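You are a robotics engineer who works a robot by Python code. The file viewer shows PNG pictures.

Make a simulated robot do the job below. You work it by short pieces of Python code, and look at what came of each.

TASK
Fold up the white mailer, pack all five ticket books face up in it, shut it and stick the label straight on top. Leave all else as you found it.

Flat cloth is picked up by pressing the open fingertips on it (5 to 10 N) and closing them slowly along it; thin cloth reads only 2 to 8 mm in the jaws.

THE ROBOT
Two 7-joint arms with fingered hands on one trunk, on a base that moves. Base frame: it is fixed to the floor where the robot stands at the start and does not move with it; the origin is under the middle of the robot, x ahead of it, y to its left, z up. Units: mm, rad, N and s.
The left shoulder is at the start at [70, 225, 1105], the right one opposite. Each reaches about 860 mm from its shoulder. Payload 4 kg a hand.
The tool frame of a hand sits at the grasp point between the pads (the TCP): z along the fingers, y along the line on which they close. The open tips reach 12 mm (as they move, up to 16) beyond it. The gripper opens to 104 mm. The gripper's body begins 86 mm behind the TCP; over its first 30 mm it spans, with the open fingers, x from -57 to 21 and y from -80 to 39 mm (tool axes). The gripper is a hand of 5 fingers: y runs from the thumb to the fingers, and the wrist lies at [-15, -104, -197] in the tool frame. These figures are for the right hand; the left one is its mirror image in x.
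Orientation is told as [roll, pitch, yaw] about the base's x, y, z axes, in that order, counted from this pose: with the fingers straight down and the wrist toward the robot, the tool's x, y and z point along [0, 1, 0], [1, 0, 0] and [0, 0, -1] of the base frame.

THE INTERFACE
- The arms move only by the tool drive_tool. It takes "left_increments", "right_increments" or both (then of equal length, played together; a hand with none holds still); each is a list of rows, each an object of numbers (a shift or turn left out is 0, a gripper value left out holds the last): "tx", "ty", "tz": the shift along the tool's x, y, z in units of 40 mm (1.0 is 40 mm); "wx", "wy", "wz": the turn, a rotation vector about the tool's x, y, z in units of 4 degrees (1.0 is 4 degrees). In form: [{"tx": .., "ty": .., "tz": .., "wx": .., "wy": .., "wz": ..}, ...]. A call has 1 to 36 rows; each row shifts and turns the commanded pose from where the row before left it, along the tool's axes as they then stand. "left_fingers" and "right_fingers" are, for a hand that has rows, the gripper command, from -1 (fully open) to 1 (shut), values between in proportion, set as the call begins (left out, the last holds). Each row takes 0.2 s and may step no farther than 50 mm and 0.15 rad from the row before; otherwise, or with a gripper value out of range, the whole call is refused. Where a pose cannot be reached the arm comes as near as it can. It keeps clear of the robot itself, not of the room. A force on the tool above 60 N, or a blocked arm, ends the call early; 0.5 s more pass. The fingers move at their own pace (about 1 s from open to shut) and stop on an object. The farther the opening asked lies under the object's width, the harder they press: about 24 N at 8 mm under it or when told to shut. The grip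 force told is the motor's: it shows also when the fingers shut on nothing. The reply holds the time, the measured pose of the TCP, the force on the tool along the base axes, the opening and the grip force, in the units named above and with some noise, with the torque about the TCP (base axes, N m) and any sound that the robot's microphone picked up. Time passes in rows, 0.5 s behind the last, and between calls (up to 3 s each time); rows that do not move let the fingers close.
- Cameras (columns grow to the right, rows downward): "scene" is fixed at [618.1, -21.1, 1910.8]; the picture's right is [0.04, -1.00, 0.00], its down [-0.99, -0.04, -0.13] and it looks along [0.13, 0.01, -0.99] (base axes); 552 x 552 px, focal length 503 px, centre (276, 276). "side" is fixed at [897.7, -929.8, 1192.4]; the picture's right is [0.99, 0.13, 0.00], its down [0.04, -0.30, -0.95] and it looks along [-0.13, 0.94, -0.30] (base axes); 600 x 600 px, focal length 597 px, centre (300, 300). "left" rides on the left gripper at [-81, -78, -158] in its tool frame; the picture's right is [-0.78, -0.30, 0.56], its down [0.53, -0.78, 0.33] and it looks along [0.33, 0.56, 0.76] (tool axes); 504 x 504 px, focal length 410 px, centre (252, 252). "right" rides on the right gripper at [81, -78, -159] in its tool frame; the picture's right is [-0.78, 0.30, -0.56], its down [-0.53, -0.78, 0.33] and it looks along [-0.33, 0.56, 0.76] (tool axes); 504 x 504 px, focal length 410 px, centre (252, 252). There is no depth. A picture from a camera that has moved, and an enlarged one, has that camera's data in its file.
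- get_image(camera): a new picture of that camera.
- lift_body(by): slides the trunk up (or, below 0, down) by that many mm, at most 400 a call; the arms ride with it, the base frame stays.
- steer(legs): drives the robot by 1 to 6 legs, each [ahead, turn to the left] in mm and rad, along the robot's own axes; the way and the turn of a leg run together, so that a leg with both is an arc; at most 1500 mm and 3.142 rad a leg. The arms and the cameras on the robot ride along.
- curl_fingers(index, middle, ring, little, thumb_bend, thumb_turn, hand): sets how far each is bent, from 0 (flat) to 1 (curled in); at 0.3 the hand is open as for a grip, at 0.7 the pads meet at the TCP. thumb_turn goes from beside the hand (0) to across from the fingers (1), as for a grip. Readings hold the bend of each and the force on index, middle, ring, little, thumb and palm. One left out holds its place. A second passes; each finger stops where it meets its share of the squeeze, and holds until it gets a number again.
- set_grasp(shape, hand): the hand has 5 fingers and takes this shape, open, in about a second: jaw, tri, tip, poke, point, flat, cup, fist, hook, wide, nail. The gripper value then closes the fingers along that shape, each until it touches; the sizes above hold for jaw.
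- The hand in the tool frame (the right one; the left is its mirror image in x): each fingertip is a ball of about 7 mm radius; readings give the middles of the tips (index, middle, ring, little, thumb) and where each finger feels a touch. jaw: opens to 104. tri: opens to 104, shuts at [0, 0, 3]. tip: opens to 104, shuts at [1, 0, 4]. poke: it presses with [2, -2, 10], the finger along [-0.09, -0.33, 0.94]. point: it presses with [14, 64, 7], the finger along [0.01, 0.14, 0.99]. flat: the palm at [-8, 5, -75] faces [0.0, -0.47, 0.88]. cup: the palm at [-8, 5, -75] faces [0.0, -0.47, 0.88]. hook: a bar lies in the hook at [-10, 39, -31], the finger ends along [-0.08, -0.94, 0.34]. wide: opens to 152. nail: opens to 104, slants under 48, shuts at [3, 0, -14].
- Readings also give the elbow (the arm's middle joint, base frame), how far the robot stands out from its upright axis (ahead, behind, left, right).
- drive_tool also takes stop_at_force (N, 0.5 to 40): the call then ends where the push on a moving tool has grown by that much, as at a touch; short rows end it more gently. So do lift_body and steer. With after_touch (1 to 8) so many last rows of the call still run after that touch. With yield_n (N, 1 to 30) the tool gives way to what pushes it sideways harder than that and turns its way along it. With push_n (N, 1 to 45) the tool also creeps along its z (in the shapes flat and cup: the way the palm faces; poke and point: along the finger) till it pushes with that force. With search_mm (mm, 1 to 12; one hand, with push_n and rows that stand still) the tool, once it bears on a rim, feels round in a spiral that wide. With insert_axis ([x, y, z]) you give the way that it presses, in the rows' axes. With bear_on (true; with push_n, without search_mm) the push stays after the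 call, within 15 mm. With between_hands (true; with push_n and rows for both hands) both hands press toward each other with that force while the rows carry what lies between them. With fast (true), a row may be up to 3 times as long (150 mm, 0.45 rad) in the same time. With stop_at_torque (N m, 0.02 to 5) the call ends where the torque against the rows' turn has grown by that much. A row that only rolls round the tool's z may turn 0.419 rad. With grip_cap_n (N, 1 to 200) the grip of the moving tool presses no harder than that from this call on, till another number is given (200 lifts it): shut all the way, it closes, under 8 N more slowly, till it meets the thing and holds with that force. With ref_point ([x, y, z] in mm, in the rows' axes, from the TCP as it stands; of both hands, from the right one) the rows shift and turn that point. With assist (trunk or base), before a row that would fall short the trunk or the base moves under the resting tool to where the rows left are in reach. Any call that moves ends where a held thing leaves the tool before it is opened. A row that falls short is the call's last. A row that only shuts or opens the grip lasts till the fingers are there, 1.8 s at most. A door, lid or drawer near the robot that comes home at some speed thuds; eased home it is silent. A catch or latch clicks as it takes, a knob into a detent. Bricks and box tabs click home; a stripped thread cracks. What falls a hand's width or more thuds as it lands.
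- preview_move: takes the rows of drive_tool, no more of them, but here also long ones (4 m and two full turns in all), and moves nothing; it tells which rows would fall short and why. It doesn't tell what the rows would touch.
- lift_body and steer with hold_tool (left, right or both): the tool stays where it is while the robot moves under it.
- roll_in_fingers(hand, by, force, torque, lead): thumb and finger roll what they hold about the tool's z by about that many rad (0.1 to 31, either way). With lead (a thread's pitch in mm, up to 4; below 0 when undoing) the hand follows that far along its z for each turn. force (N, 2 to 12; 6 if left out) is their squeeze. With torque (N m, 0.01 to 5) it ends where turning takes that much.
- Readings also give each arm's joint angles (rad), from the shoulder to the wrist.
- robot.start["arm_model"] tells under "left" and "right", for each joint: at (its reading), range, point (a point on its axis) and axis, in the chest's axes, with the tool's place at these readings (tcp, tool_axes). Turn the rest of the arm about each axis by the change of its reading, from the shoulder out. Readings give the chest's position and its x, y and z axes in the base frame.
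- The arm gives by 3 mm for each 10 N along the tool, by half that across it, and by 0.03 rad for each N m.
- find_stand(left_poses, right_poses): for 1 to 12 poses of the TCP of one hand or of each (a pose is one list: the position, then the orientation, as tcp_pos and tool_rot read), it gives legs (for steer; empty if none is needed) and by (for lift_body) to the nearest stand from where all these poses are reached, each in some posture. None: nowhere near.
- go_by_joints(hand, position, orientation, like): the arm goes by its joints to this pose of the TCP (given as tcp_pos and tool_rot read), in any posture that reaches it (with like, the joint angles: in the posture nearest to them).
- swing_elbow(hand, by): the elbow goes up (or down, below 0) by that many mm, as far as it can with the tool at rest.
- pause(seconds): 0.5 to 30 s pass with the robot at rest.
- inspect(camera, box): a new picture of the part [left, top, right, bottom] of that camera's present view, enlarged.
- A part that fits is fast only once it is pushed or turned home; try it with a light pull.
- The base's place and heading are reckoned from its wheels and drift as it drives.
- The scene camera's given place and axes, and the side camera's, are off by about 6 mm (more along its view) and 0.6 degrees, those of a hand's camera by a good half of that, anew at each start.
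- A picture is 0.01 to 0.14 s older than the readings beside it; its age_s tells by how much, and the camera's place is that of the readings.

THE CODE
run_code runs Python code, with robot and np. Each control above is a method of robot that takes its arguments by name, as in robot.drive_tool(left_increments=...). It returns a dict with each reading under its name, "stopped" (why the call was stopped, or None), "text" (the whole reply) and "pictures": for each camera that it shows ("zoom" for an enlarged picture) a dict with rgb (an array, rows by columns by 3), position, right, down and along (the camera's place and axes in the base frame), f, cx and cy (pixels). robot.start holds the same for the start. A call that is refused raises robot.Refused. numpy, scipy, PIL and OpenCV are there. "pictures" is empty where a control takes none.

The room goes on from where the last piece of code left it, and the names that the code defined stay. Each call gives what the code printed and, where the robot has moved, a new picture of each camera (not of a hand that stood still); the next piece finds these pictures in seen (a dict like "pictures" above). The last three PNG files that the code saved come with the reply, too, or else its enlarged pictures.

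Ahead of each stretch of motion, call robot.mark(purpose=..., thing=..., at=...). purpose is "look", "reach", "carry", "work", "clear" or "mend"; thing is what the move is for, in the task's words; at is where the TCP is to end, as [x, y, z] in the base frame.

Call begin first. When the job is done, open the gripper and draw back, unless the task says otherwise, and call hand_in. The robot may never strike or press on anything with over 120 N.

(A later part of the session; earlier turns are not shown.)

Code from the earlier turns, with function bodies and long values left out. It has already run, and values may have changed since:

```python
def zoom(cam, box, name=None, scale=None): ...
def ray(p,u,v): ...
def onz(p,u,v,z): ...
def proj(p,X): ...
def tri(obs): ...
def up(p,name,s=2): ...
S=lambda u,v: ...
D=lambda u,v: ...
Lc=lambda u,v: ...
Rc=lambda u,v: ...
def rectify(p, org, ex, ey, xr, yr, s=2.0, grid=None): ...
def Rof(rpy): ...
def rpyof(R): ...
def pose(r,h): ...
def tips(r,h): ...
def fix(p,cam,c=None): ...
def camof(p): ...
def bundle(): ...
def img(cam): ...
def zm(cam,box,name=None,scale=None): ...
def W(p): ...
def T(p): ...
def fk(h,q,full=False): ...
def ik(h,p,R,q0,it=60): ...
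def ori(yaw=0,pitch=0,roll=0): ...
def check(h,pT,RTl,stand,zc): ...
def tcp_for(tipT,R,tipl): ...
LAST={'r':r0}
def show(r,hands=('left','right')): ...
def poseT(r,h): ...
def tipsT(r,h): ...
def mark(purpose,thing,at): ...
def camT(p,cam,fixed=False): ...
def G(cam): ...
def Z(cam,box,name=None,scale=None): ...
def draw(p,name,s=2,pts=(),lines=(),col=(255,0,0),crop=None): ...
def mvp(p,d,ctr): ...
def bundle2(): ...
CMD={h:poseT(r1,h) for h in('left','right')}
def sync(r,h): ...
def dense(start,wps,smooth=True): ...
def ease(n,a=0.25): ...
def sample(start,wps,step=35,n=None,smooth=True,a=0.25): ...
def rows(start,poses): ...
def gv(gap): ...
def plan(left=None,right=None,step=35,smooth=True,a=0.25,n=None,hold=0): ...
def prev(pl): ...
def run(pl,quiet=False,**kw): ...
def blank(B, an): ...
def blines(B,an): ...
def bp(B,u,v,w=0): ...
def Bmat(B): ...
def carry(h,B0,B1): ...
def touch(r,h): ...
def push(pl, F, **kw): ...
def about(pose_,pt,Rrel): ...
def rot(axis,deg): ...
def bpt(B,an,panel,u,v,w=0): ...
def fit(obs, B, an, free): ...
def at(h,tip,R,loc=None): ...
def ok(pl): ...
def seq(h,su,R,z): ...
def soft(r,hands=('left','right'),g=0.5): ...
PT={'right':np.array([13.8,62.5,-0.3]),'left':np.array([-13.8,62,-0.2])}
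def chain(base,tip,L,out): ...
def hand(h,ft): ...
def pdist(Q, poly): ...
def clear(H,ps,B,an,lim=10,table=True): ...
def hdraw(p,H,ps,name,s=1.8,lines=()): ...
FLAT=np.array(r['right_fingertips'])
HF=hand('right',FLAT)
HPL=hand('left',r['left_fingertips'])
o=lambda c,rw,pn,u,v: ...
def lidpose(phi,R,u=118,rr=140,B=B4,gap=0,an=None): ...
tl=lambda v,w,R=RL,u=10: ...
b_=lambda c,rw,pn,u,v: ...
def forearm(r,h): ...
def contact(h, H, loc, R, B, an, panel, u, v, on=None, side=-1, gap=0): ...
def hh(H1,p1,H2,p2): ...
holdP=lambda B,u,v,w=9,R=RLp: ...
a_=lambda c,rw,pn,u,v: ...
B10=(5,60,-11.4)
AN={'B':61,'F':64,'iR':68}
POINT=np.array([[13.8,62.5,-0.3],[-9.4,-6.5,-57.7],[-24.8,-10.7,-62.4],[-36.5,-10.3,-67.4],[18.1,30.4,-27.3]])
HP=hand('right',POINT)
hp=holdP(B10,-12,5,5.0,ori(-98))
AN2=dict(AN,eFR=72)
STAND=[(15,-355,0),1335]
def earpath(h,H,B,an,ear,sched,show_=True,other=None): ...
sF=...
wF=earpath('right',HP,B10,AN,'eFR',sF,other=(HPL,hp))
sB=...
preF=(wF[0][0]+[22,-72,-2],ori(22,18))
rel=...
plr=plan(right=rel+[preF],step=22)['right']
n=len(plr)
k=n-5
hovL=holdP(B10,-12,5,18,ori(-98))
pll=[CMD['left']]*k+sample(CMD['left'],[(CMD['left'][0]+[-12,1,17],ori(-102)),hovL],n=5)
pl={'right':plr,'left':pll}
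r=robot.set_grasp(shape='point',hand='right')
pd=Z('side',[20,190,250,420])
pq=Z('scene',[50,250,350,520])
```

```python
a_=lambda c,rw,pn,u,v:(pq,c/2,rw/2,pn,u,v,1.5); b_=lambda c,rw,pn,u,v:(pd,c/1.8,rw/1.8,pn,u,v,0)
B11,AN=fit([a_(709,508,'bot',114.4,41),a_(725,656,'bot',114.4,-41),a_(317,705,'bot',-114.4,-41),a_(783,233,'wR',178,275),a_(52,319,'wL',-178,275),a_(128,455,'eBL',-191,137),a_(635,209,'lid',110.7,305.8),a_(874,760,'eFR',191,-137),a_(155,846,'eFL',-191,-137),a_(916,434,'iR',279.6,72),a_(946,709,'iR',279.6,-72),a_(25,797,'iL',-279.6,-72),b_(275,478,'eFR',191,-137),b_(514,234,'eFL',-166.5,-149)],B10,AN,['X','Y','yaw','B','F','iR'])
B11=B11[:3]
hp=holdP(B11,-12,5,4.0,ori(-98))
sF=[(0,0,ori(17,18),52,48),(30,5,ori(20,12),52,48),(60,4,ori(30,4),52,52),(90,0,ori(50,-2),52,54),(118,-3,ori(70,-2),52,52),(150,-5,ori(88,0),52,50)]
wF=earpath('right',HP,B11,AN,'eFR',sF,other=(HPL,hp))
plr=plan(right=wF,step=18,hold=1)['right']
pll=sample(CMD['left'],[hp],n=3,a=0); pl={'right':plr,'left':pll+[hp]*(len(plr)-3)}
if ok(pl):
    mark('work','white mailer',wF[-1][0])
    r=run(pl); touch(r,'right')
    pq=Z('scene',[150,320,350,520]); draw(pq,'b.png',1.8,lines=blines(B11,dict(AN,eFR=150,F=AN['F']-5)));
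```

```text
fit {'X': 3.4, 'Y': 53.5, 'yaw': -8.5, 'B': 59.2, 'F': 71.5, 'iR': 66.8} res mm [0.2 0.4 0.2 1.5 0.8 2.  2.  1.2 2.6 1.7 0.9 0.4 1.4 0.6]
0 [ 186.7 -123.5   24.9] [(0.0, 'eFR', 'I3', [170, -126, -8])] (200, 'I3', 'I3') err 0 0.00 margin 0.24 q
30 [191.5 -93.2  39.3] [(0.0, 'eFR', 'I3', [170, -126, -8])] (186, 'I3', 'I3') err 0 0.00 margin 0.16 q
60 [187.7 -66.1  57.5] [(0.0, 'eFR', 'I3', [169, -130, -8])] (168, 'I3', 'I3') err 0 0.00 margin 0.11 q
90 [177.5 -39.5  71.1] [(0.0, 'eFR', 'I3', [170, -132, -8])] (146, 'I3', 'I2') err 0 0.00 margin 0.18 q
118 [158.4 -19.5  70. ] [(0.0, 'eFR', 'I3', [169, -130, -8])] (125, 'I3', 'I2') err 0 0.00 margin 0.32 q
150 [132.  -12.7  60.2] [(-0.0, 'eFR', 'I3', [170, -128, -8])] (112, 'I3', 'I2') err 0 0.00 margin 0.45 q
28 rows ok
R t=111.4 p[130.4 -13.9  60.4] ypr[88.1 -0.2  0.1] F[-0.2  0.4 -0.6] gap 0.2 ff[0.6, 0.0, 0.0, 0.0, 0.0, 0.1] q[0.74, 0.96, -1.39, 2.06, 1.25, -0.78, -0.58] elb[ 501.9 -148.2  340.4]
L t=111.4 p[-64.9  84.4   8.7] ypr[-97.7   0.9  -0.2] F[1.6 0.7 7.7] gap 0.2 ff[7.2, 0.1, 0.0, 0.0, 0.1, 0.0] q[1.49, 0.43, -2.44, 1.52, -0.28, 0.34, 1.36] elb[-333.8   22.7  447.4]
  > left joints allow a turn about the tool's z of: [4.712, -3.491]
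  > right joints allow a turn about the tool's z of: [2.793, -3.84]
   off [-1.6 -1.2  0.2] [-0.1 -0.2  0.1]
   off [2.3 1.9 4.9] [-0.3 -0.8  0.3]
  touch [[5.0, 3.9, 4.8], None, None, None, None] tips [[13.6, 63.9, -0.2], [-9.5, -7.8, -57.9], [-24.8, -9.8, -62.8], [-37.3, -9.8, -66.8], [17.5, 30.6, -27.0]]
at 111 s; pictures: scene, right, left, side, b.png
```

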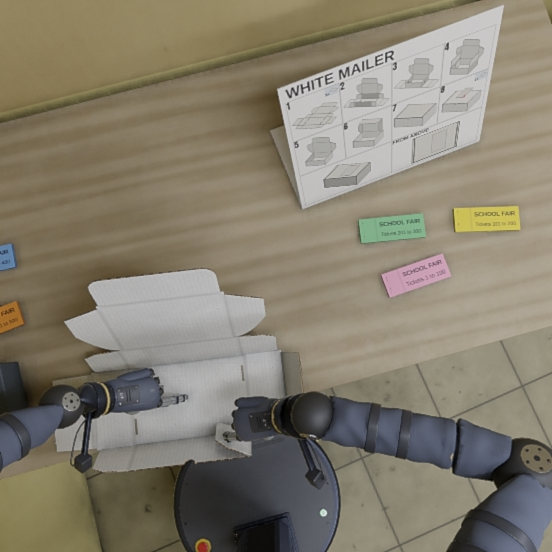

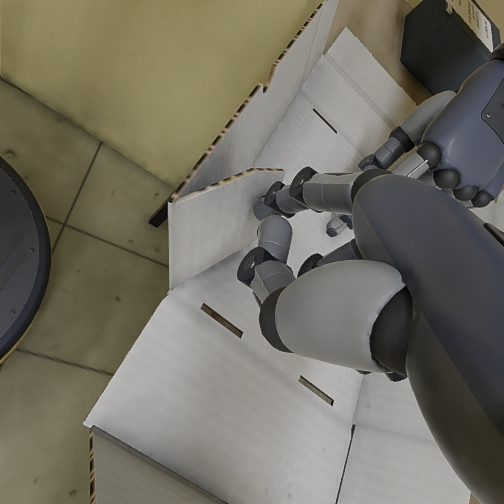

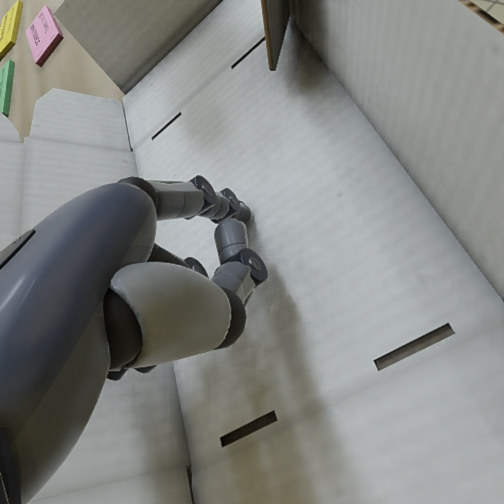

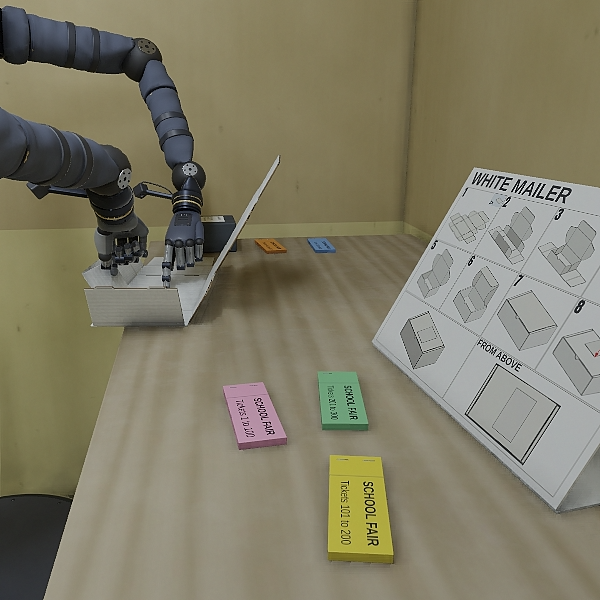

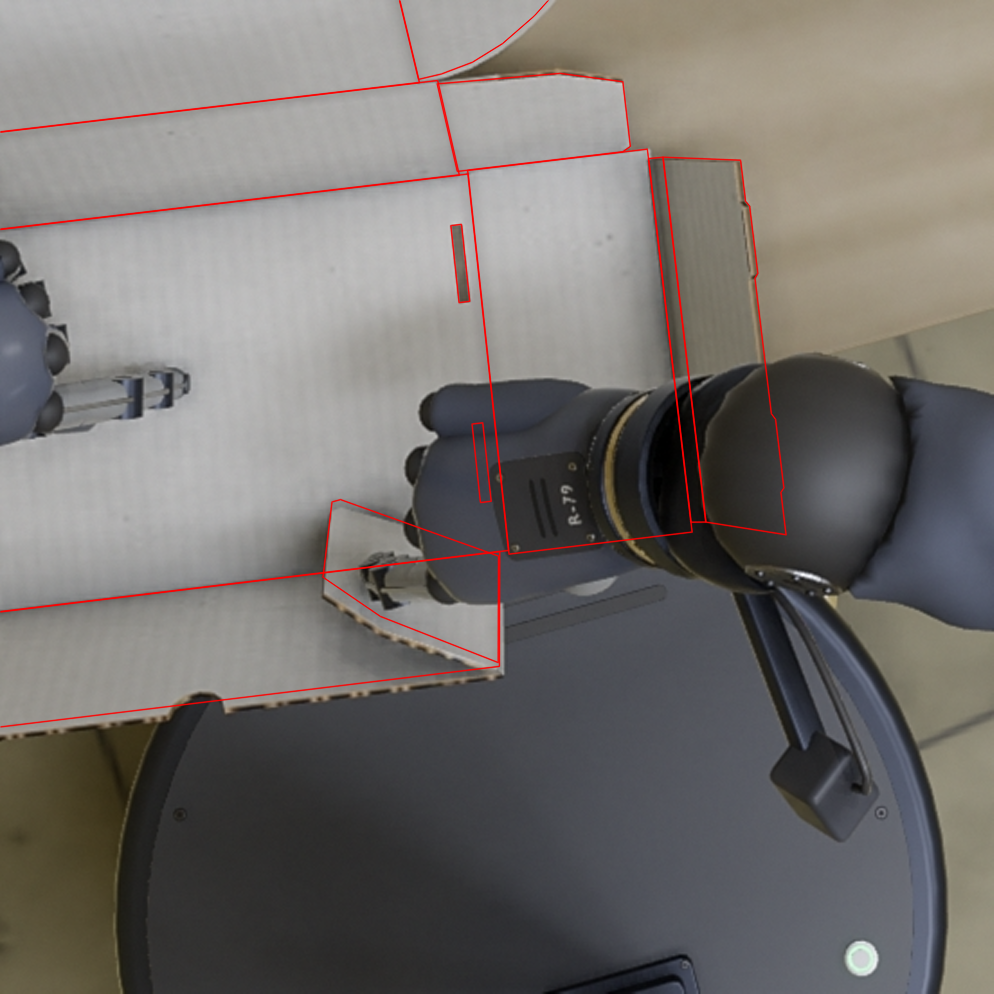

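```python
AN2=dict(AN,eFR=74,F=68)
sB=[(0,0,ori(98,8),58,50),(30,5,ori(95,0),55,52),(60,4,ori(80,-3),52,54),(90,0,ori(60,-3),52,54),(118,-3,ori(42,-2),52,52),(150,-6,ori(28,0),52,50)]
wB=earpath('right',HP,B11,AN2,'eBR',sB,other=(HPL,hp))
tr=[at('right',bp(B11,115,-10,100),ori(88,0)),at('right',bp(B11,200,85,102),ori(94,3)),at('right',bp(B11,212,132,62),ori(98,7)),(wB[0][0]+[4,12,0],wB[0][1])]
p1=plan(right=tr,step=34)
for a in p1['right']: print(a[0],clear(HP,a,B11,AN2,15)[:3])
p2={'right':sample(p1['right'][-1],wB,18)}
ok({'right':p1['right']+p2['right']})
```

```text
0 [253.4 164.5  27.8] [(-0.0, 'eBR', 'I2', [180, 141, -9])] (208, 'I3', 'I3') err 0 0.00 margin 0.64 q
30 [246.6 131.6  55.2] [(0.0, 'eBR', 'I2', [178, 144, -9])] (194, 'I3', 'I3') err 0 0.00 margin 0.79 q
60 [227.9  99.2  70.6] [(0.0, 'eBR', 'I2', [176, 146, -9])] (174, 'I3', 'I3') err 0 0.00 margin 0.78 q
90 [197.4  75.4  77.5] [(0.0, 'eBR', 'I3', [170, 132, -8])] (150, 'I3', 'I2') err 0 0.00 margin 0.55 q
118 [164.1  65.9  74.2] [(0.0, 'eBR', 'I3', [170, 130, -8])] (129, 'I3', 'I2') err 0 0.00 margin 0.43 q
150 [132.5  73.6  61. ] [(0.0, 'eBR', 'I3', [169, 128, -8])] (115, 'I3', 'I2') err 0 0.00 margin 0.43 q
[138.2  -5.4  68.3] [(4.5, 'eFR', 'T3', [174, -161, 5])]
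[149.6   7.5  82.1] []
[166.6  25.9  96.4] []
[185.2  44.6  99.7] []
[208.2  63.5  99.6] []
[233.1  82.6  99.4] []
[255.8 102.1  99.1] []
[272.6 121.8  98.6] []
[282.9 145.2  90.1] []
[290.5 168.9  67. ] []
[288.7 175.6  46.9] []
[271.  176.4  34.6] [(14.9, 'eBR', 'I3', [193, 147, -21])]
[257.4 176.5  27.8] [(11.6, 'eBR', 'I2', [182, 148, -19])]
35 rows ok
at 111 s; pictures: scene, side
```

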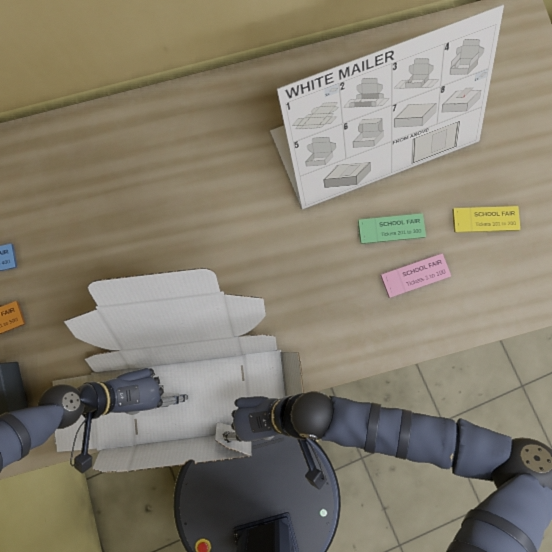

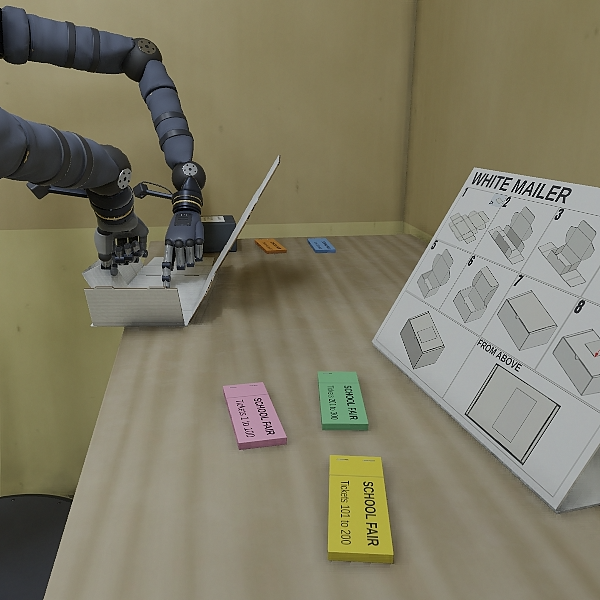

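```python
mark('reach','white mailer',wB[0][0])
r=run(p1); soft(r,['right'],0.4)
mark('work','white mailer',wB[-1][0])
r=run(plan(right=wB,step=18,hold=1)); touch(r,'right')
pq=Z('scene',[130,270,360,500]); draw(pq,'b.png',1.8,lines=blines(B11,dict(AN2,eBR=150,B=53)));
pd=Z('side',[20,140,300,420]); draw(pd,'a.png',1.8,lines=blines(B11,dict(AN2,eBR=150,B=53)));
```

```text
R t=114.6 p[257.2 175.6  28.6] ypr[98.1  7.9  0.1] F[ 1.3 -0.3 -0.6] gap 0.2 ff[0.0, 0.0, 0.1, 0.1, 0.0, 0.0] q[0.87, 0.69, -1.17, 0.98, 2.0, -1.26, -1.75] elb[439.1 -77.3 318.8]
  > right joints allow a turn about the tool's z of: [0.873, -1.396]
   off [-0.2 -0.9  0.8] [-0.1 -0.1  0.1]
R t=119.7 p[131.   73.9  60.7] ypr[28.3  0.1  0.3] F[ 0.9 -0.2  1.1] gap 0.2 ff[0.9, 1.4, 0.1, 0.0, 0.0, 0.0] q[0.57, 0.82, -1.21, 2.08, 0.36, -1.02, 0.8] elb[ 473.6 -152.   292.6]
  > right joints allow a turn about the tool's z of: [1.745, -3.84]
   off [-1.5  0.2 -0.3] [-0.   0.3  0.3]
  touch [[-3.6, 6.5, 5.3], [6.3, 44.7, -21.3], None, None, None] tips [[13.8, 63.4, -0.3], [-9.6, -6.3, -57.5], [-24.8, -9.8, -62.8], [-37.3, -9.8, -66.8], [17.5, 30.6, -27.0]]
at 120 s; pictures: scene, right, side, b.png, a.png
```

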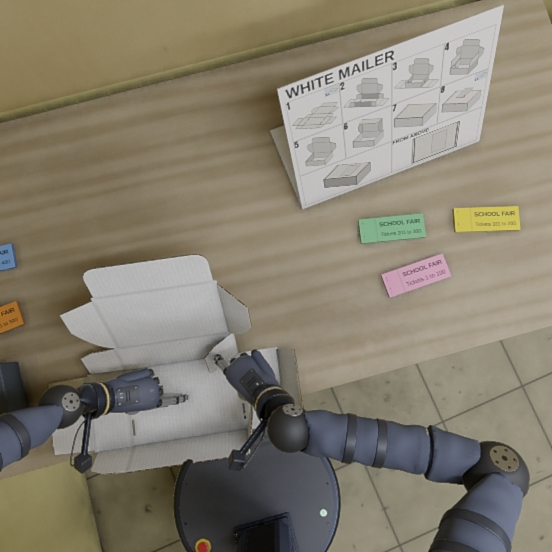

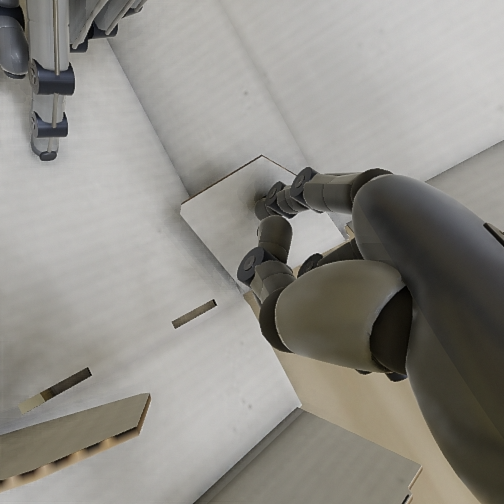

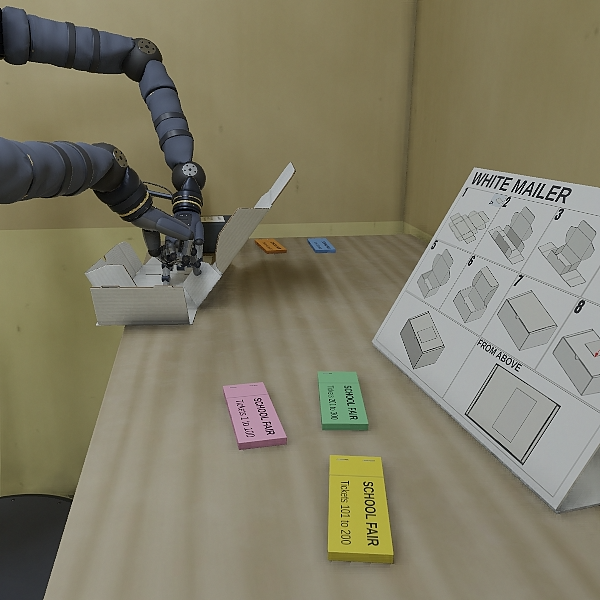

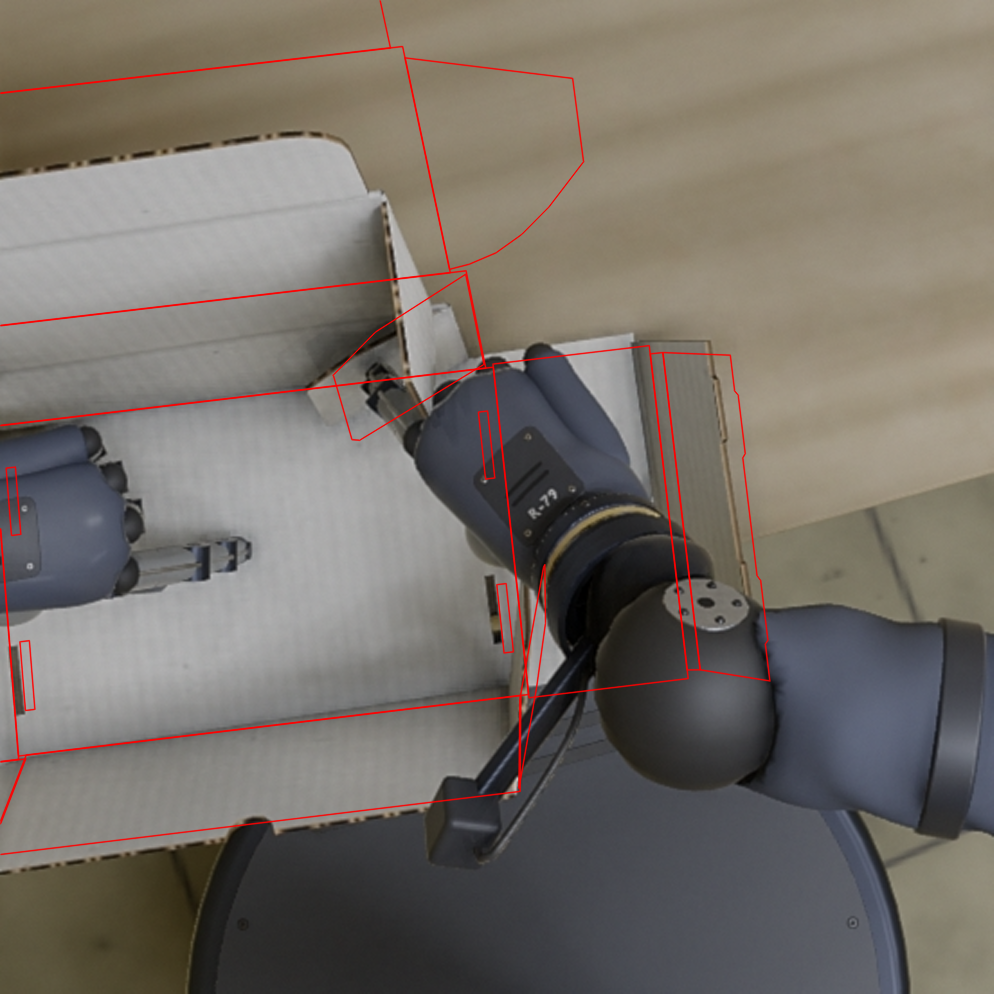

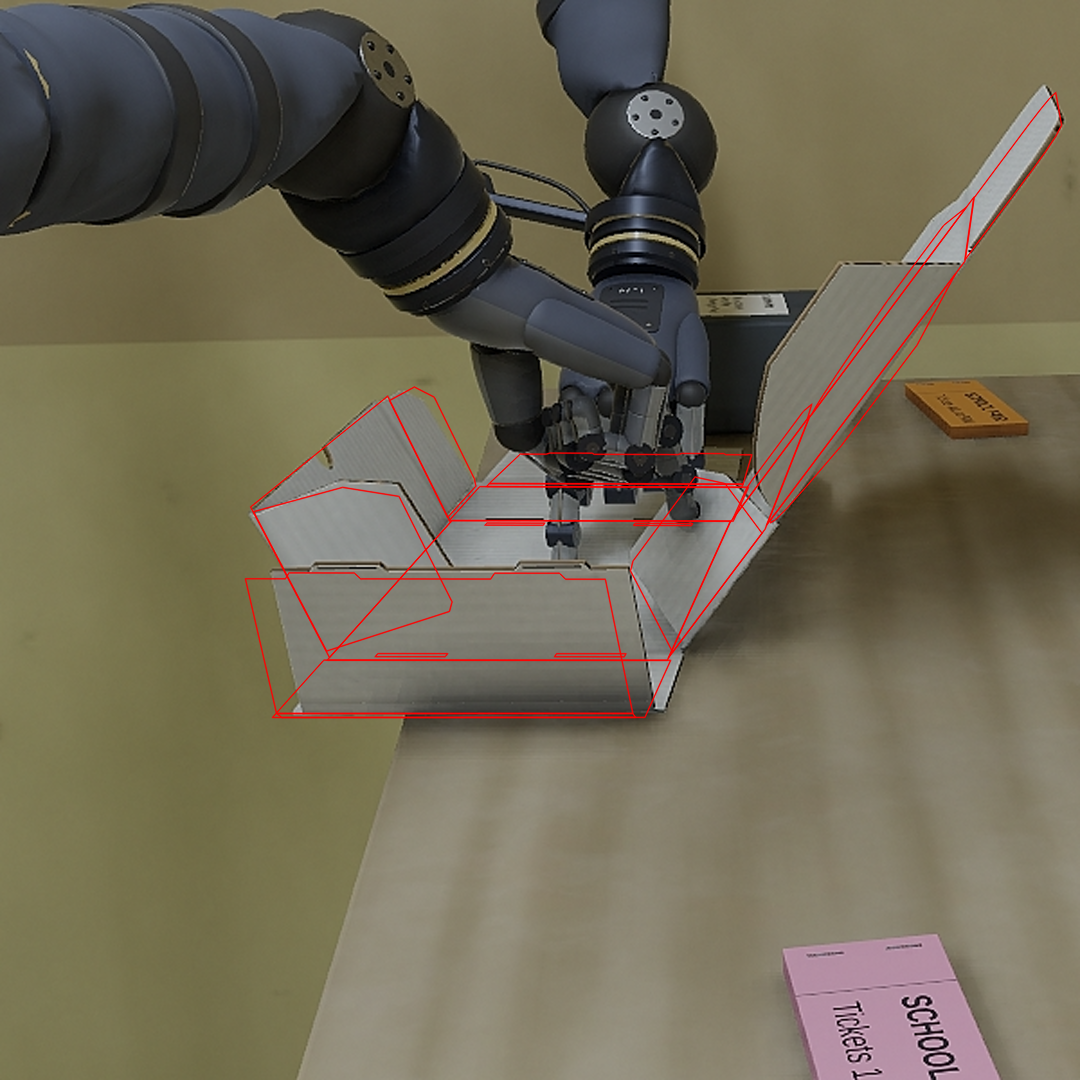

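```python
J104=np.array([[6,58.4,3],[-11,59.7,4],[-28,59,-0.4],[-43,56.6,-19],[0.6,-58.8,2.2]]);J50=np.array([[5.7,33,4],[-10.9,31.4,4],[-27.3,32.3,-0.4],[-42.7,35.1,-12],[0,-33.1,3]]);J0=np.array([[6,7,4],[-11,7,4],[-27,8,0],[-42,10,-12],[0,-8,3.]])
def jaw(g,h='right'):
    J=J0+(J50-J0)*g/50 if g<=50 else J50+(J104-J50)*(g-50)/54
    return J*([-1,1,1] if h=='left' else 1)
HJ=hand('right',jaw(104))
B12=(0,56,-6); AN3={'B':62,'F':70,'iR':67,'eFR':82,'eBR':82,'wR':45}
hpm=poseT(r,'left')
def sidepath(B,sched,show_=True):
    out=[]
    for g,R,s_,v,an in sched:
        a2=dict(AN3,oR=g,**an); ps=contact('right',HJ,J104[4],R,B,a2,'oR',121.7+s_,v,on=['oR','rR']);out.append(ps)
        if show_: print(g,ps[0],clear(HJ,ps,B,a2,16),hh(HJ,ps,HPL,hpm),check('right',*ps,*STAND)[:24])
    return out
sS=[(0,ori(32,80),58,-60,{}),(20,ori(38,76),58,-58,{}),(45,ori(54,66),56,-54,{}),(70,ori(72,56),54,-48,{}),(90,ori(84,48),52,-42,{'B':75,'F':78,'eFR':105,'eBR':105})]
wS=sidepath(B12,sS)
```

```text
0 [168.7 -15.3  50.3] [(0.0, 'oR', 'T3', [180, -60, -10]), (4.7, 'rR', 'T2', [190, -85, -9]), (9.5, 'iR', 'T2', [187, -85, 1]), (14.5, 'table', 'T3')] (184, 'T3', 'I3') err 0 0.00 margin 0.31 q
20 [165.4 -10.5  70. ] [(0.0, 'oR', 'T3', [180, -58, -10]), (6.9, 'rR', 'T2', [188, -81, -14]), (8.4, 'iR', 'I1', [289, -83, 11]), (15.9, 'table', 'T3')] (183, 'T3', 'I3') err 0 0.00 margin 0.29 q
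45 [144.1  -1.9  89. ] [(-1.1, 'iR', 'I2', [288, -53, -6]), (-0.0, 'oR', 'T3', [178, -54, -10]), (10.8, 'rR', 'T3', [179, -62, -9])] (166, 'I3', 'I1') err 0 0.00 margin 0.14 q
70 [113.9   2.8  99. ] [(-0.0, 'oR', 'T3', [176, -48, -10]), (5.9, 'iR', 'I3', [291, -42, -11]), (14.2, 'rR', 'T3', [174, -50, -3]), (15.7, 'eFR', 'T3', [165, -112, -25])] (133, 'M3', 'I1') err 0 0.00 margin 0.76 q
90 [88.7  5.1 98.7] [(-0.0, 'oR', 'T3', [174, -42, -9]), (15.5, 'eFR', 'T3', [158, -121, -25])] (102, 'R3', 'I0') err 0 0.00 margin 0.76 q
at 120 s; pictures: none, as the robot has not moved
```

```python
sS=[(0,ori(32,80),60,-60,{}),(20,ori(38,78),62,-58,{}),(45,ori(52,73),64,-54,{}),(70,ori(70,64),60,-48,{}),(90,ori(84,54),54,-42,{'B':75,'F':78,'eFR':105,'eBR':105})]
wS=sidepath(B12,sS)
UP={'B':88,'F':88,'eFR':92,'eBR':92,'wR':45,'oR':90}
def vpose(h,B,gap,pitch,s_,v,side='R',out=0):
    su=1 if side=='R' else -1
    return at(h,bp(B,su*(121.7+9.5+out),v,1.5+s_),ori(B[2]+su*90,pitch),jaw(gap,h)[4])
def vpsi(h,B,gap,ps,an,side='R'):
    H=hand(h,jaw(gap,h))
    for psi in range(180,0,-2):
        c=[x for x in clear(H,ps,B,dict(an,**{'i'+side:psi}),0.01,False) if x[1]=='i'+side]
        if c: return psi,c[0][2:],clear(H,ps,B,dict(an,**{'i'+side:psi}),10)
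    return None
for gap,pit,s_ in[(104,54,54),(104,40,54),(80,46,54),(80,30,54),(60,44,54),(60,30,54),(60,15,52),(60,0,50),(50,40,54),(50,25,52),(50,10,50),(50,-5,48),(50,-10,42),(35,-5,38),(20,0,30)]:
    ps=vpose('right',B12,gap,pit,s_,-42); print(gap,pit,ps[0],vpsi('right',B12,gap,ps,UP),hh(hand('right',jaw(gap)),ps,HPL,hpm)[0])
```

```text
0 [170.7 -15.5  50.3] [(0.0, 'oR', 'T3', [182, -60, -10]), (4.3, 'rR', 'T2', [187, -79, -10]), (8.8, 'iR', 'T2', [188, -85, -1]), (14.7, 'table', 'T3')] (186, 'T3', 'I3') err 0 0.00 margin 0.31 q
20 [170.4 -12.5  71.8] [(-0.0, 'oR', 'T3', [184, -58, -9]), (6.1, 'rR', 'T3', [185, -70, -9]), (7.0, 'iR', 'I1', [291, -81, 9])] (187, 'T3', 'I3') err 0 0.00 margin 0.27 q
45 [155.6  -6.1  96.9] [(-0.0, 'oR', 'T3', [186, -54, -10]), (6.0, 'rR', 'T3', [182, -54, -1]), (8.3, 'iR', 'I2', [295, -49, -11])] (179, 'T3', 'I3') err 0 0.00 margin 0.14 q
70 [123.1   1.2 108.4] [(-0.0, 'oR', 'T3', [182, -48, -9]), (9.4, 'rR', 'T3', [179, -48, 1])] (154, 'M3', 'I1') err 0 0.00 margin 0.83 q
90 [ 93.6   4.5 104.4] [(-0.0, 'oR', 'T3', [176, -42, -9]), (14.7, 'rR', 'T3', [174, -42, 4]), (15.6, 'eFR', 'T3', [158, -123, -25])] (115, 'M3', 'I0') err 0 0.00 margin 0.82 q
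104 54 [ 93.6   4.5 104.4] (40, ('I3', [289, -48, -5]), [(-0.6, 'iR', 'I3', [289, -48, -5]), (-0.0, 'oR', 'T3', [176, -42, -9]), (5.5, 'eFR', 'T3', [154, -130, -15])]) 115
104 40 [82.8  5.7 95. ] (54, ('I2', [288, -48, -6]), [(-0.9, 'iR', 'I2', [288, -48, -6]), (-0.0, 'oR', 'T3', [176, -42, -9]), (5.5, 'eFR', 'T3', [154, -130, -15])]) 88
80 46 [95.2  4.1 91.4] (60, ('M3', [271, -31, -6]), [(-1.6, 'iR', 'M3', [271, -31, -6]), (-0.0, 'oR', 'T3', [176, -42, -9]), (5.5, 'eFR', 'T3', [154, -130, -15])]) 106
80 30 [86.6  5.  81.4] (80, ('M3', [276, -31, -6]), [(-2.0, 'iR', 'M3', [276, -31, -6]), (-0.0, 'oR', 'T3', [176, -42, -9]), (5.5, 'eFR', 'T3', [154, -130, -15])]) 82
60 44 [101.    3.3  83.9] (70, ('M3', [251, -31, -7]), [(-0.6, 'iR', 'M3', [251, -31, -7]), (-0.0, 'oR', 'T3', [176, -42, -9]), (5.5, 'eFR', 'T3', [154, -130, -15])]) 109
60 30 [94.9  3.9 76.9] (88, ('M3', [256, -31, -7]), [(-1.1, 'iR', 'M3', [256, -31, -7]), (-0.0, 'oR', 'T3', [176, -42, -9]), (5.5, 'eFR', 'T3', [154, -130, -15])]) 93
60 15 [90.5  4.4 66.1] (108, ('M3', [263, -31, -8]), [(-0.3, 'iR', 'M3', [263, -31, -8]), (-0.0, 'oR', 'T3', [174, -42, -9]), (5.5, 'eFR', 'T3', [154, -128, -15])]) 76
60 0 [88.5  4.6 54.4] (124, ('M3', [271, -31, -7]), [(-0.9, 'iR', 'M3', [271, -31, -7]), (-0.0, 'oR', 'T3', [172, -42, -9]), (5.5, 'eFR', 'T3', [154, -126, -15])]) 60
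50 40 [102.8   3.   79.1] (82, ('M3', [243, -31, -8]), [(-0.2, 'iR', 'M3', [243, -31, -8]), (-0.0, 'oR', 'T3', [176, -42, -9]), (5.5, 'eFR', 'T3', [154, -130, -15])]) 108
50 25 [97.5  3.5 70.2] (102, ('M3', [249, -31, -7]), [(-1.4, 'iR', 'M3', [249, -31, -7]), (-0.0, 'oR', 'T3', [174, -42, -9]), (5.5, 'eFR', 'T3', [154, -128, -15])]) 93
50 10 [94.2  3.9 60.2] (120, ('M3', [257, -31, -7]), [(-1.2, 'iR', 'M3', [257, -31, -7]), (-0.0, 'oR', 'T3', [172, -42, -9]), (5.5, 'eFR', 'T3', [154, -126, -15])]) 76
50 -5 [93.   4.  49.6] (134, ('M3', [266, -31, -6]), [(-1.9, 'iR', 'M3', [266, -31, -6]), (-0.0, 'oR', 'T3', [170, -42, -9]), (5.5, 'eFR', 'T3', [154, -124, -15])]) 63
50 -10 [93.2  4.  40.7] (142, ('M3', [273, -31, -7]), [(-1.1, 'iR', 'M3', [273, -31, -7]), (-0.0, 'oR', 'T3', [164, -42, -9]), (5.5, 'eFR', 'T3', [154, -118, -15]), (9.1, 'rR', 'T2', [179, -44, -8])]) 58
35 -5 [100.5   3.2  40.3] (152, ('M3', [261, -31, -8]), [(-0.4, 'iR', 'M3', [261, -31, -8]), (-0.0, 'oR', 'T3', [160, -42, -9]), (5.5, 'eFR', 'T3', [154, -114, -15])]) 72
20 0 [108.1   2.4  34.5] (168, ('M3', [256, -31, -8]), [(-0.3, 'iR', 'M3', [256, -31, -8]), (-0.0, 'oR', 'T3', [152, -42, -9]), (5.5, 'eFR', 'T3', [154, -106, -15])]) 84
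at 120 s; pictures: none, as the robot has not moved
```

```python
ANw=dict(AN3,B=55,eBR=150,wR=80)
mid=(np.array([255,-95,120.]),ori(32,45))
tr=[at('right',bp(B12,110,25,92),ori(28,2)),at('right',bp(B12,175,-25,112),ori(30,18)),mid]
p1=plan(right=tr,step=36)
for a in p1['right']: print(a[0],clear(HP,a,B12,AN3,15)[:3])
print('jaw at mid',clear(HJ,mid,B12,AN3,40)[:3])
under=(wS[0][0]-[0,0,9],wS[0][1])
p2=sample(mid,[(under[0]+[52,-62,12],ori(32,74)),(under[0]+[22,-32,-2],under[1]),under],30)
for a in p2: print(a[0],clear(HJ,a,B12,AN3,15)[:3])
ok({'right':p1['right']+p2})
```

```text
[135.7  59.5  70.8] [(6.2, 'eBR', 'M1', [203, 146, -5])]
[146.1  33.8  85.9] []
[163.5   8.8  90.4] []
[192.1 -13.6  91.3] []
[215.2 -34.2  92.7] []
[230.9 -53.6  97.2] []
[244.  -71.9 105.2] []
[252.4 -87.5 114.6] []
[255. -95. 120.] []
jaw at mid []
[254.5 -94.8 111.5] []
[251.3 -93.3  96.1] []
[244.8 -90.1  81.1] []
[236.  -85.5  67.9] []
[225.8 -79.5  56.4] []
[211.3 -67.7  45.5] []
[191.8 -46.5  39.3] [(14.5, 'oR', 'T3', [206, -89, -20])]
[177.5 -26.7  39.9] [(10.4, 'oR', 'T3', [190, -70, -20]), (11.1, 'iR', 'L2', [300, -63, 1]), (12.0, 'rR', 'T3', [183, -77, -16])]
[170.7 -15.5  41.3] [(6.3, 'iR', 'R1', [293, -81, 3]), (9.0, 'oR', 'T3', [182, -60, -19]), (12.4, 'rR', 'T2', [187, -85, -18])]
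18 rows ok
at 120 s; pictures: scene, side
```

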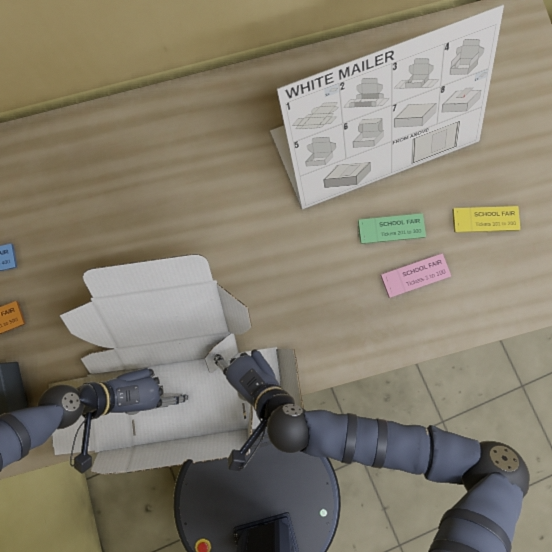

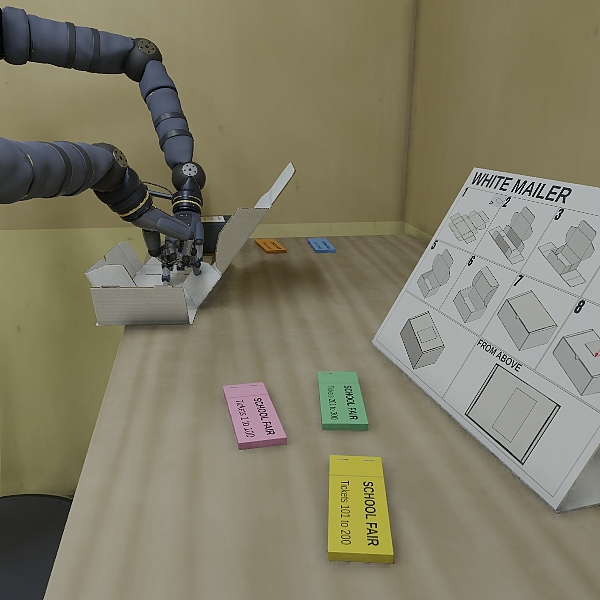

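```python
mark('reach','white mailer',under[0])
r=run(p1); soft(r,['right'],0.4)
r=robot.set_grasp(shape='jaw',hand='right'); soft(r,['right'],0.4); show(r); LAST['r']=r
pq=Z('scene',[40,240,340,520]); draw(pq,'b.png',2,lines=blines(B12,AN3));
pd=Z('side',[20,140,300,420]); draw(pd,'a.png',1.8,lines=blines(B12,AN3));
```

```text
R t=122.7 p[253.6 -95.  120.1] ypr[32.  44.7 -0. ] F[ 0.5 -0.9 -0.8] gap 96.0 ff[0.0, 0.0, 0.0, 0.0, 0.0, 0.0] q[-0.44, 1.46, -1.04, 2.18, -1.93, -1.0, 2.51] elb[ 569.5 -302.4  431.1]
  > right joints allow a turn about the tool's z of: [1.571, -2.443]
   off [-1.4 -0.   0.1] [-0.3 -0.2  0. ]
L t=123.6 p[-66.4  83.3   7.3] ypr[-97.8   1.   -0.3] F[ 0.4 -0.3  7.1] gap 0.2 ff[7.2, 0.0, 0.1, 0.0, 0.1, 0.0] q[1.49, 0.43, -2.45, 1.52, -0.28, 0.34, 1.36] elb[-330.3   22.8  447.5]
R t=123.6 p[253.7 -94.8 120. ] ypr[32.  44.7 -0. ] F[0.2 1.2 0.2] gap 95.2 ff[0.0, 0.1, 0.0, 0.0, 0.0, 0.0] q[-0.44, 1.46, -1.04, 2.18, -1.92, -1.0, 2.51] elb[ 566.7 -302.3  432.5]
at 124 s; pictures: scene, right, side, b.png, a.png
```

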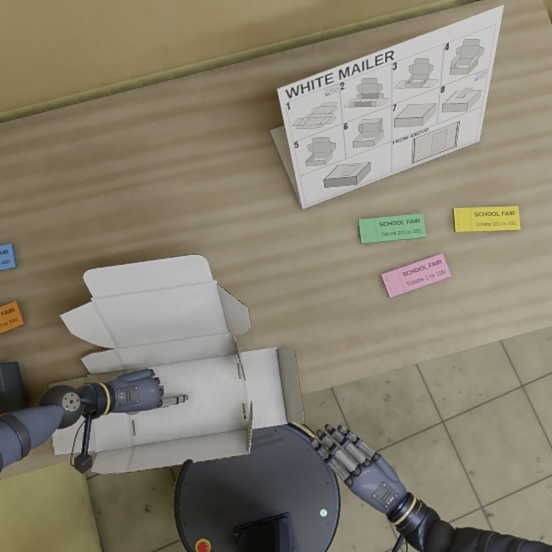

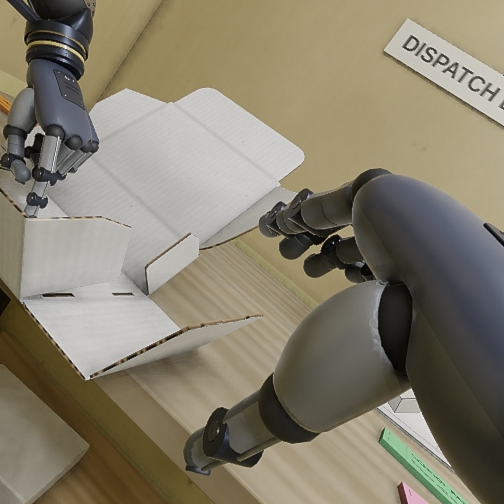

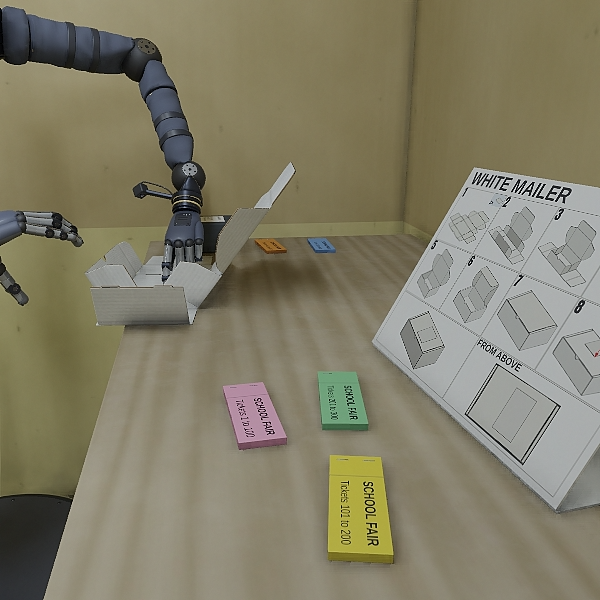

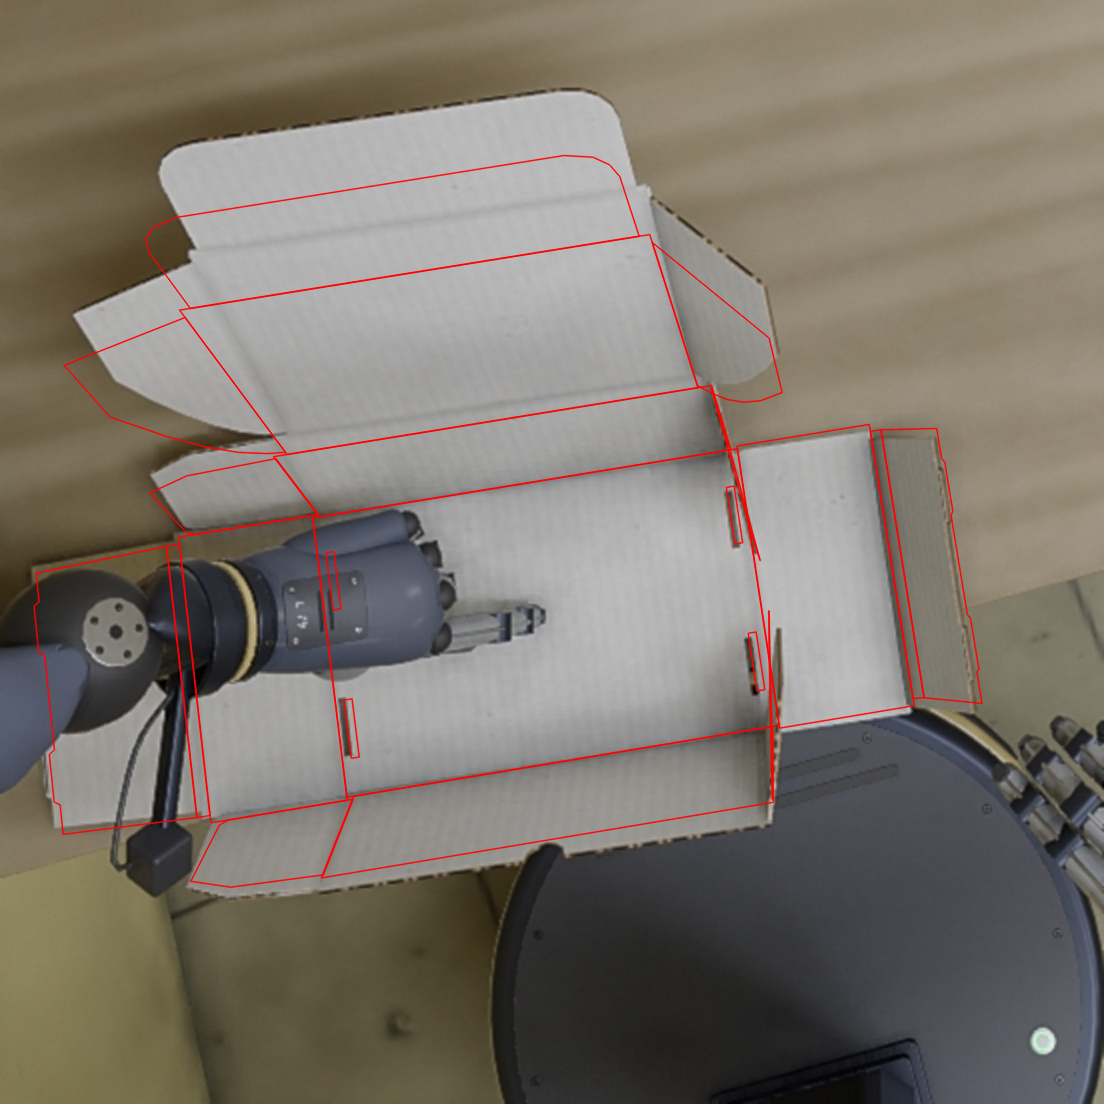

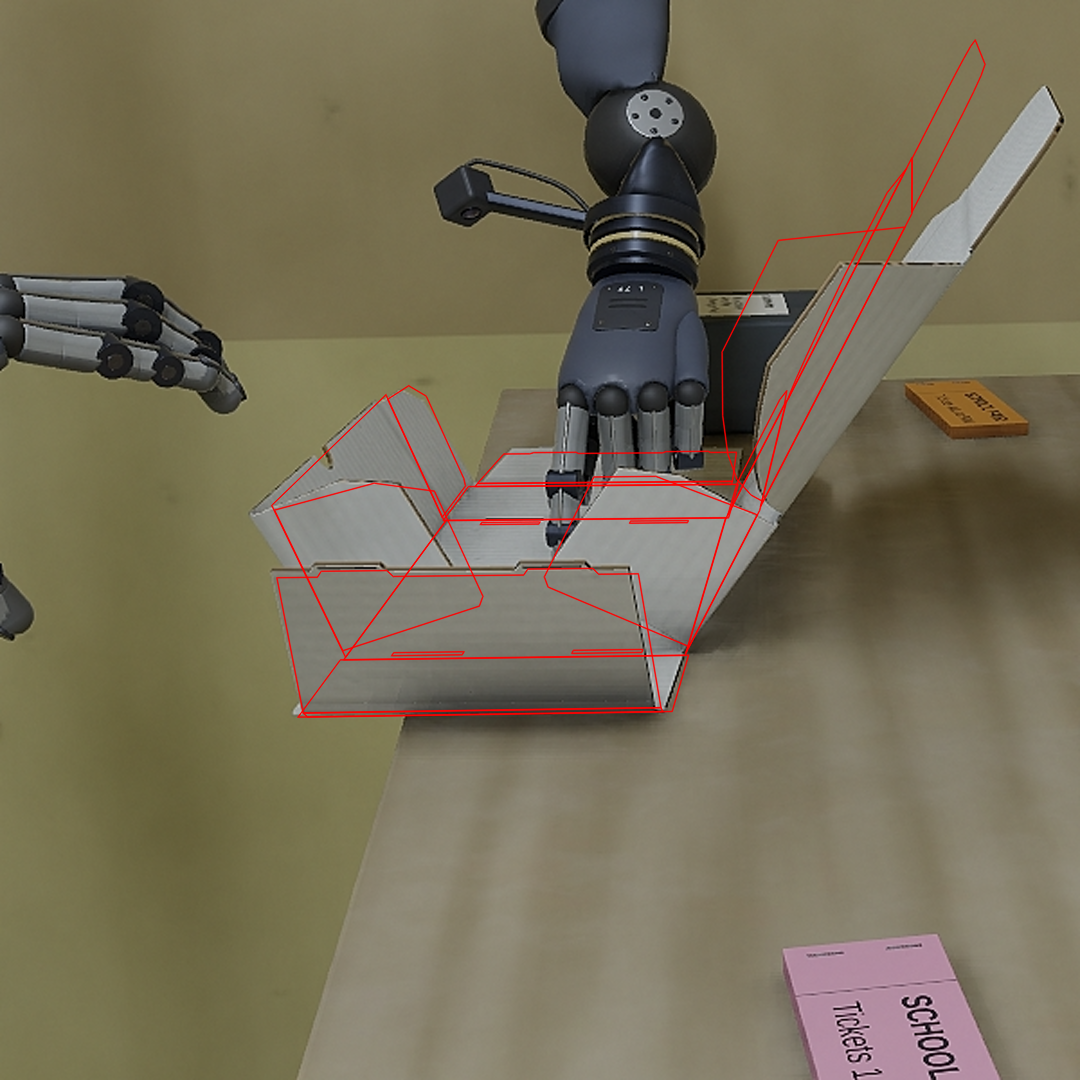

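```python
a_=lambda c,rw,pn,u,v:(pq,c/2,rw/2,pn,u,v,1.5); b_=lambda c,rw,pn,u,v:(pd,c/1.8,rw/1.8,pn,u,v,0)
B12,AN3=fit([a_(731,519,'bot',114.4,41),a_(752,666,'bot',114.4,-41),a_(344,727,'bot',-114.4,-41),a_(73,315,'wL',-178,275),a_(150,475,'eBL',-191,137),a_(649,186,'lid',110.7,305.8),a_(189,252,'lid',-110.7,305.8),a_(772,824,'F',118,-154.5),a_(935,438,'iR',279.6,72),a_(974,711,'iR',279.6,-72),a_(32,567,'iL',-279.6,72),a_(765,286,'wR',178,275),a_(778,628,'eFR',191,-84.5),
 b_(252,514,'F',118,-154.5),b_(400,483,'eFR',191,-137),b_(618,468,'eBR',191,137),b_(839,264,'wR',178,275),b_(272,571,'iR',279.6,-72)],B12,AN3,['X','Y','yaw','B','F','iR','wR','eFR','eBR'])
B12=B12[:3]
sS=[(0,ori(32,80),60,-60,{}),(20,ori(38,78),62,-58,{}),(45,ori(50,73),64,-54,{}),(66,ori(62,66),62,-50,{}),(84,ori(72,60),58,-46,{'eFR':100,'eBR':105})]
wS=sidepath(B12,sS)
under=(wS[0][0]-[0,0,8],wS[0][1])
p2=sample(CMD['right'],[(under[0]+[52,-62,12],ori(32,74)),(under[0]+[22,-32,-2],under[1]),under],32)
p3=sample(under,wS,18)
pl={'right':p2+p3+[p3[-1]]}
if ok(pl):
    mark('work','white mailer',wS[-1][0])
    r=run(pl); touch(r,'right'); show(r,['left'])
    pd=Z('side',[20,140,300,420]); draw(pd,'a.png',1.8,lines=blines(B12,dict(AN3,oR=84)));
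    pl_=G('left'); draw(pl_,'b.png',2)
```

```text
fit {'X': -2.0, 'Y': 56.2, 'yaw': -6.9, 'B': 53.8, 'F': 62.3, 'iR': 67.3, 'wR': 43.4, 'eFR': 75.9, 'eBR': 80.8} res mm [0.7 0.1 1.2 0.6 0.7 0.4 0.7 1.9 1.5 0.7 0.8 0.8 1.2 1.5 1.1 0.1 0.7 1.9]
0 [167.4 -18.   50.3] [(0.0, 'oR', 'T3', [182, -60, -10]), (4.2, 'rR', 'T2', [188, -78, -10]), (8.6, 'iR', 'T2', [188, -84, -2])] (184, 'T3', 'I3') err 0 0.00 margin 0.32 q
20 [167.2 -15.1  71.8] [(0.0, 'oR', 'T3', [184, -58, -9]), (6.1, 'rR', 'T3', [183, -64, -5]), (6.6, 'iR', 'I1', [291, -80, 8])] (185, 'T3', 'I3') err 0 0.00 margin 0.29 q
45 [152.7  -8.1  96.9] [(0.0, 'oR', 'T3', [186, -54, -10]), (6.0, 'rR', 'T3', [182, -54, -1]), (8.5, 'iR', 'I3', [298, -44, -6])] (177, 'T3', 'I3') err 0 0.00 margin 0.18 q
66 [127.4  -1.3 108.9] [(-0.0, 'oR', 'T3', [184, -50, -10]), (7.7, 'rR', 'T3', [181, -50, 0]), (15.0, 'iR', 'T3', [185, -50, 14]), (15.6, 'eFR', 'T3', [174, -111, -25])] (161, 'I3', 'I1') err 0 0.00 margin 0.05 q
84 [102.7   3.1 110.2] [(0.0, 'oR', 'T3', [180, -46, -10]), (11.1, 'rR', 'T3', [178, -46, 2])] (132, 'M3', 'I0') err 0 0.00 margin 0.77 q
22 rows ok
R t=128.5 p[102.3   1.9 109.3] ypr[72.6 59.8 -0.7] F[ 2.5 -1.6  0.3] gap 94.2 ff[0.1, 0.0, 0.0, 0.0, 2.2, 0.1] q[1.16, 0.86, -2.4, 1.75, -2.16, -1.09, 3.01] elb[484.7 -87.9 382.1]
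  > right joints allow a turn about the tool's z of: [0.175, -1.396]
   off [-0.3 -1.2 -0.9] [ 0.3 -0.3 -0.1]
  touch [None, None, None, None, [0.8, 4.0, 3.4]] tips [[6.2, 59.1, 3.4], [-10.3, 59.2, 4.7], [-28.7, 60.5, -0.5], [-42.4, 54.2, -18.4], [1.1, -57.4, 2.6]]
L t=128.5 p[-66.1  83.7   7.5] ypr[-97.7   1.   -0.2] F[-0.3  0.7  7.2] gap 96.0 ff[7.0, 0.0, 0.0, 0.0, 0.0, 0.0] q[1.49, 0.44, -2.44, 1.52, -0.28, 0.34, 1.36] elb[-330.3   22.8  447.5]
  > right joints allow a turn about the tool's z of: [0.175, -1.396]
at 130 s; pictures: scene, right, side, a.png, b.png
```

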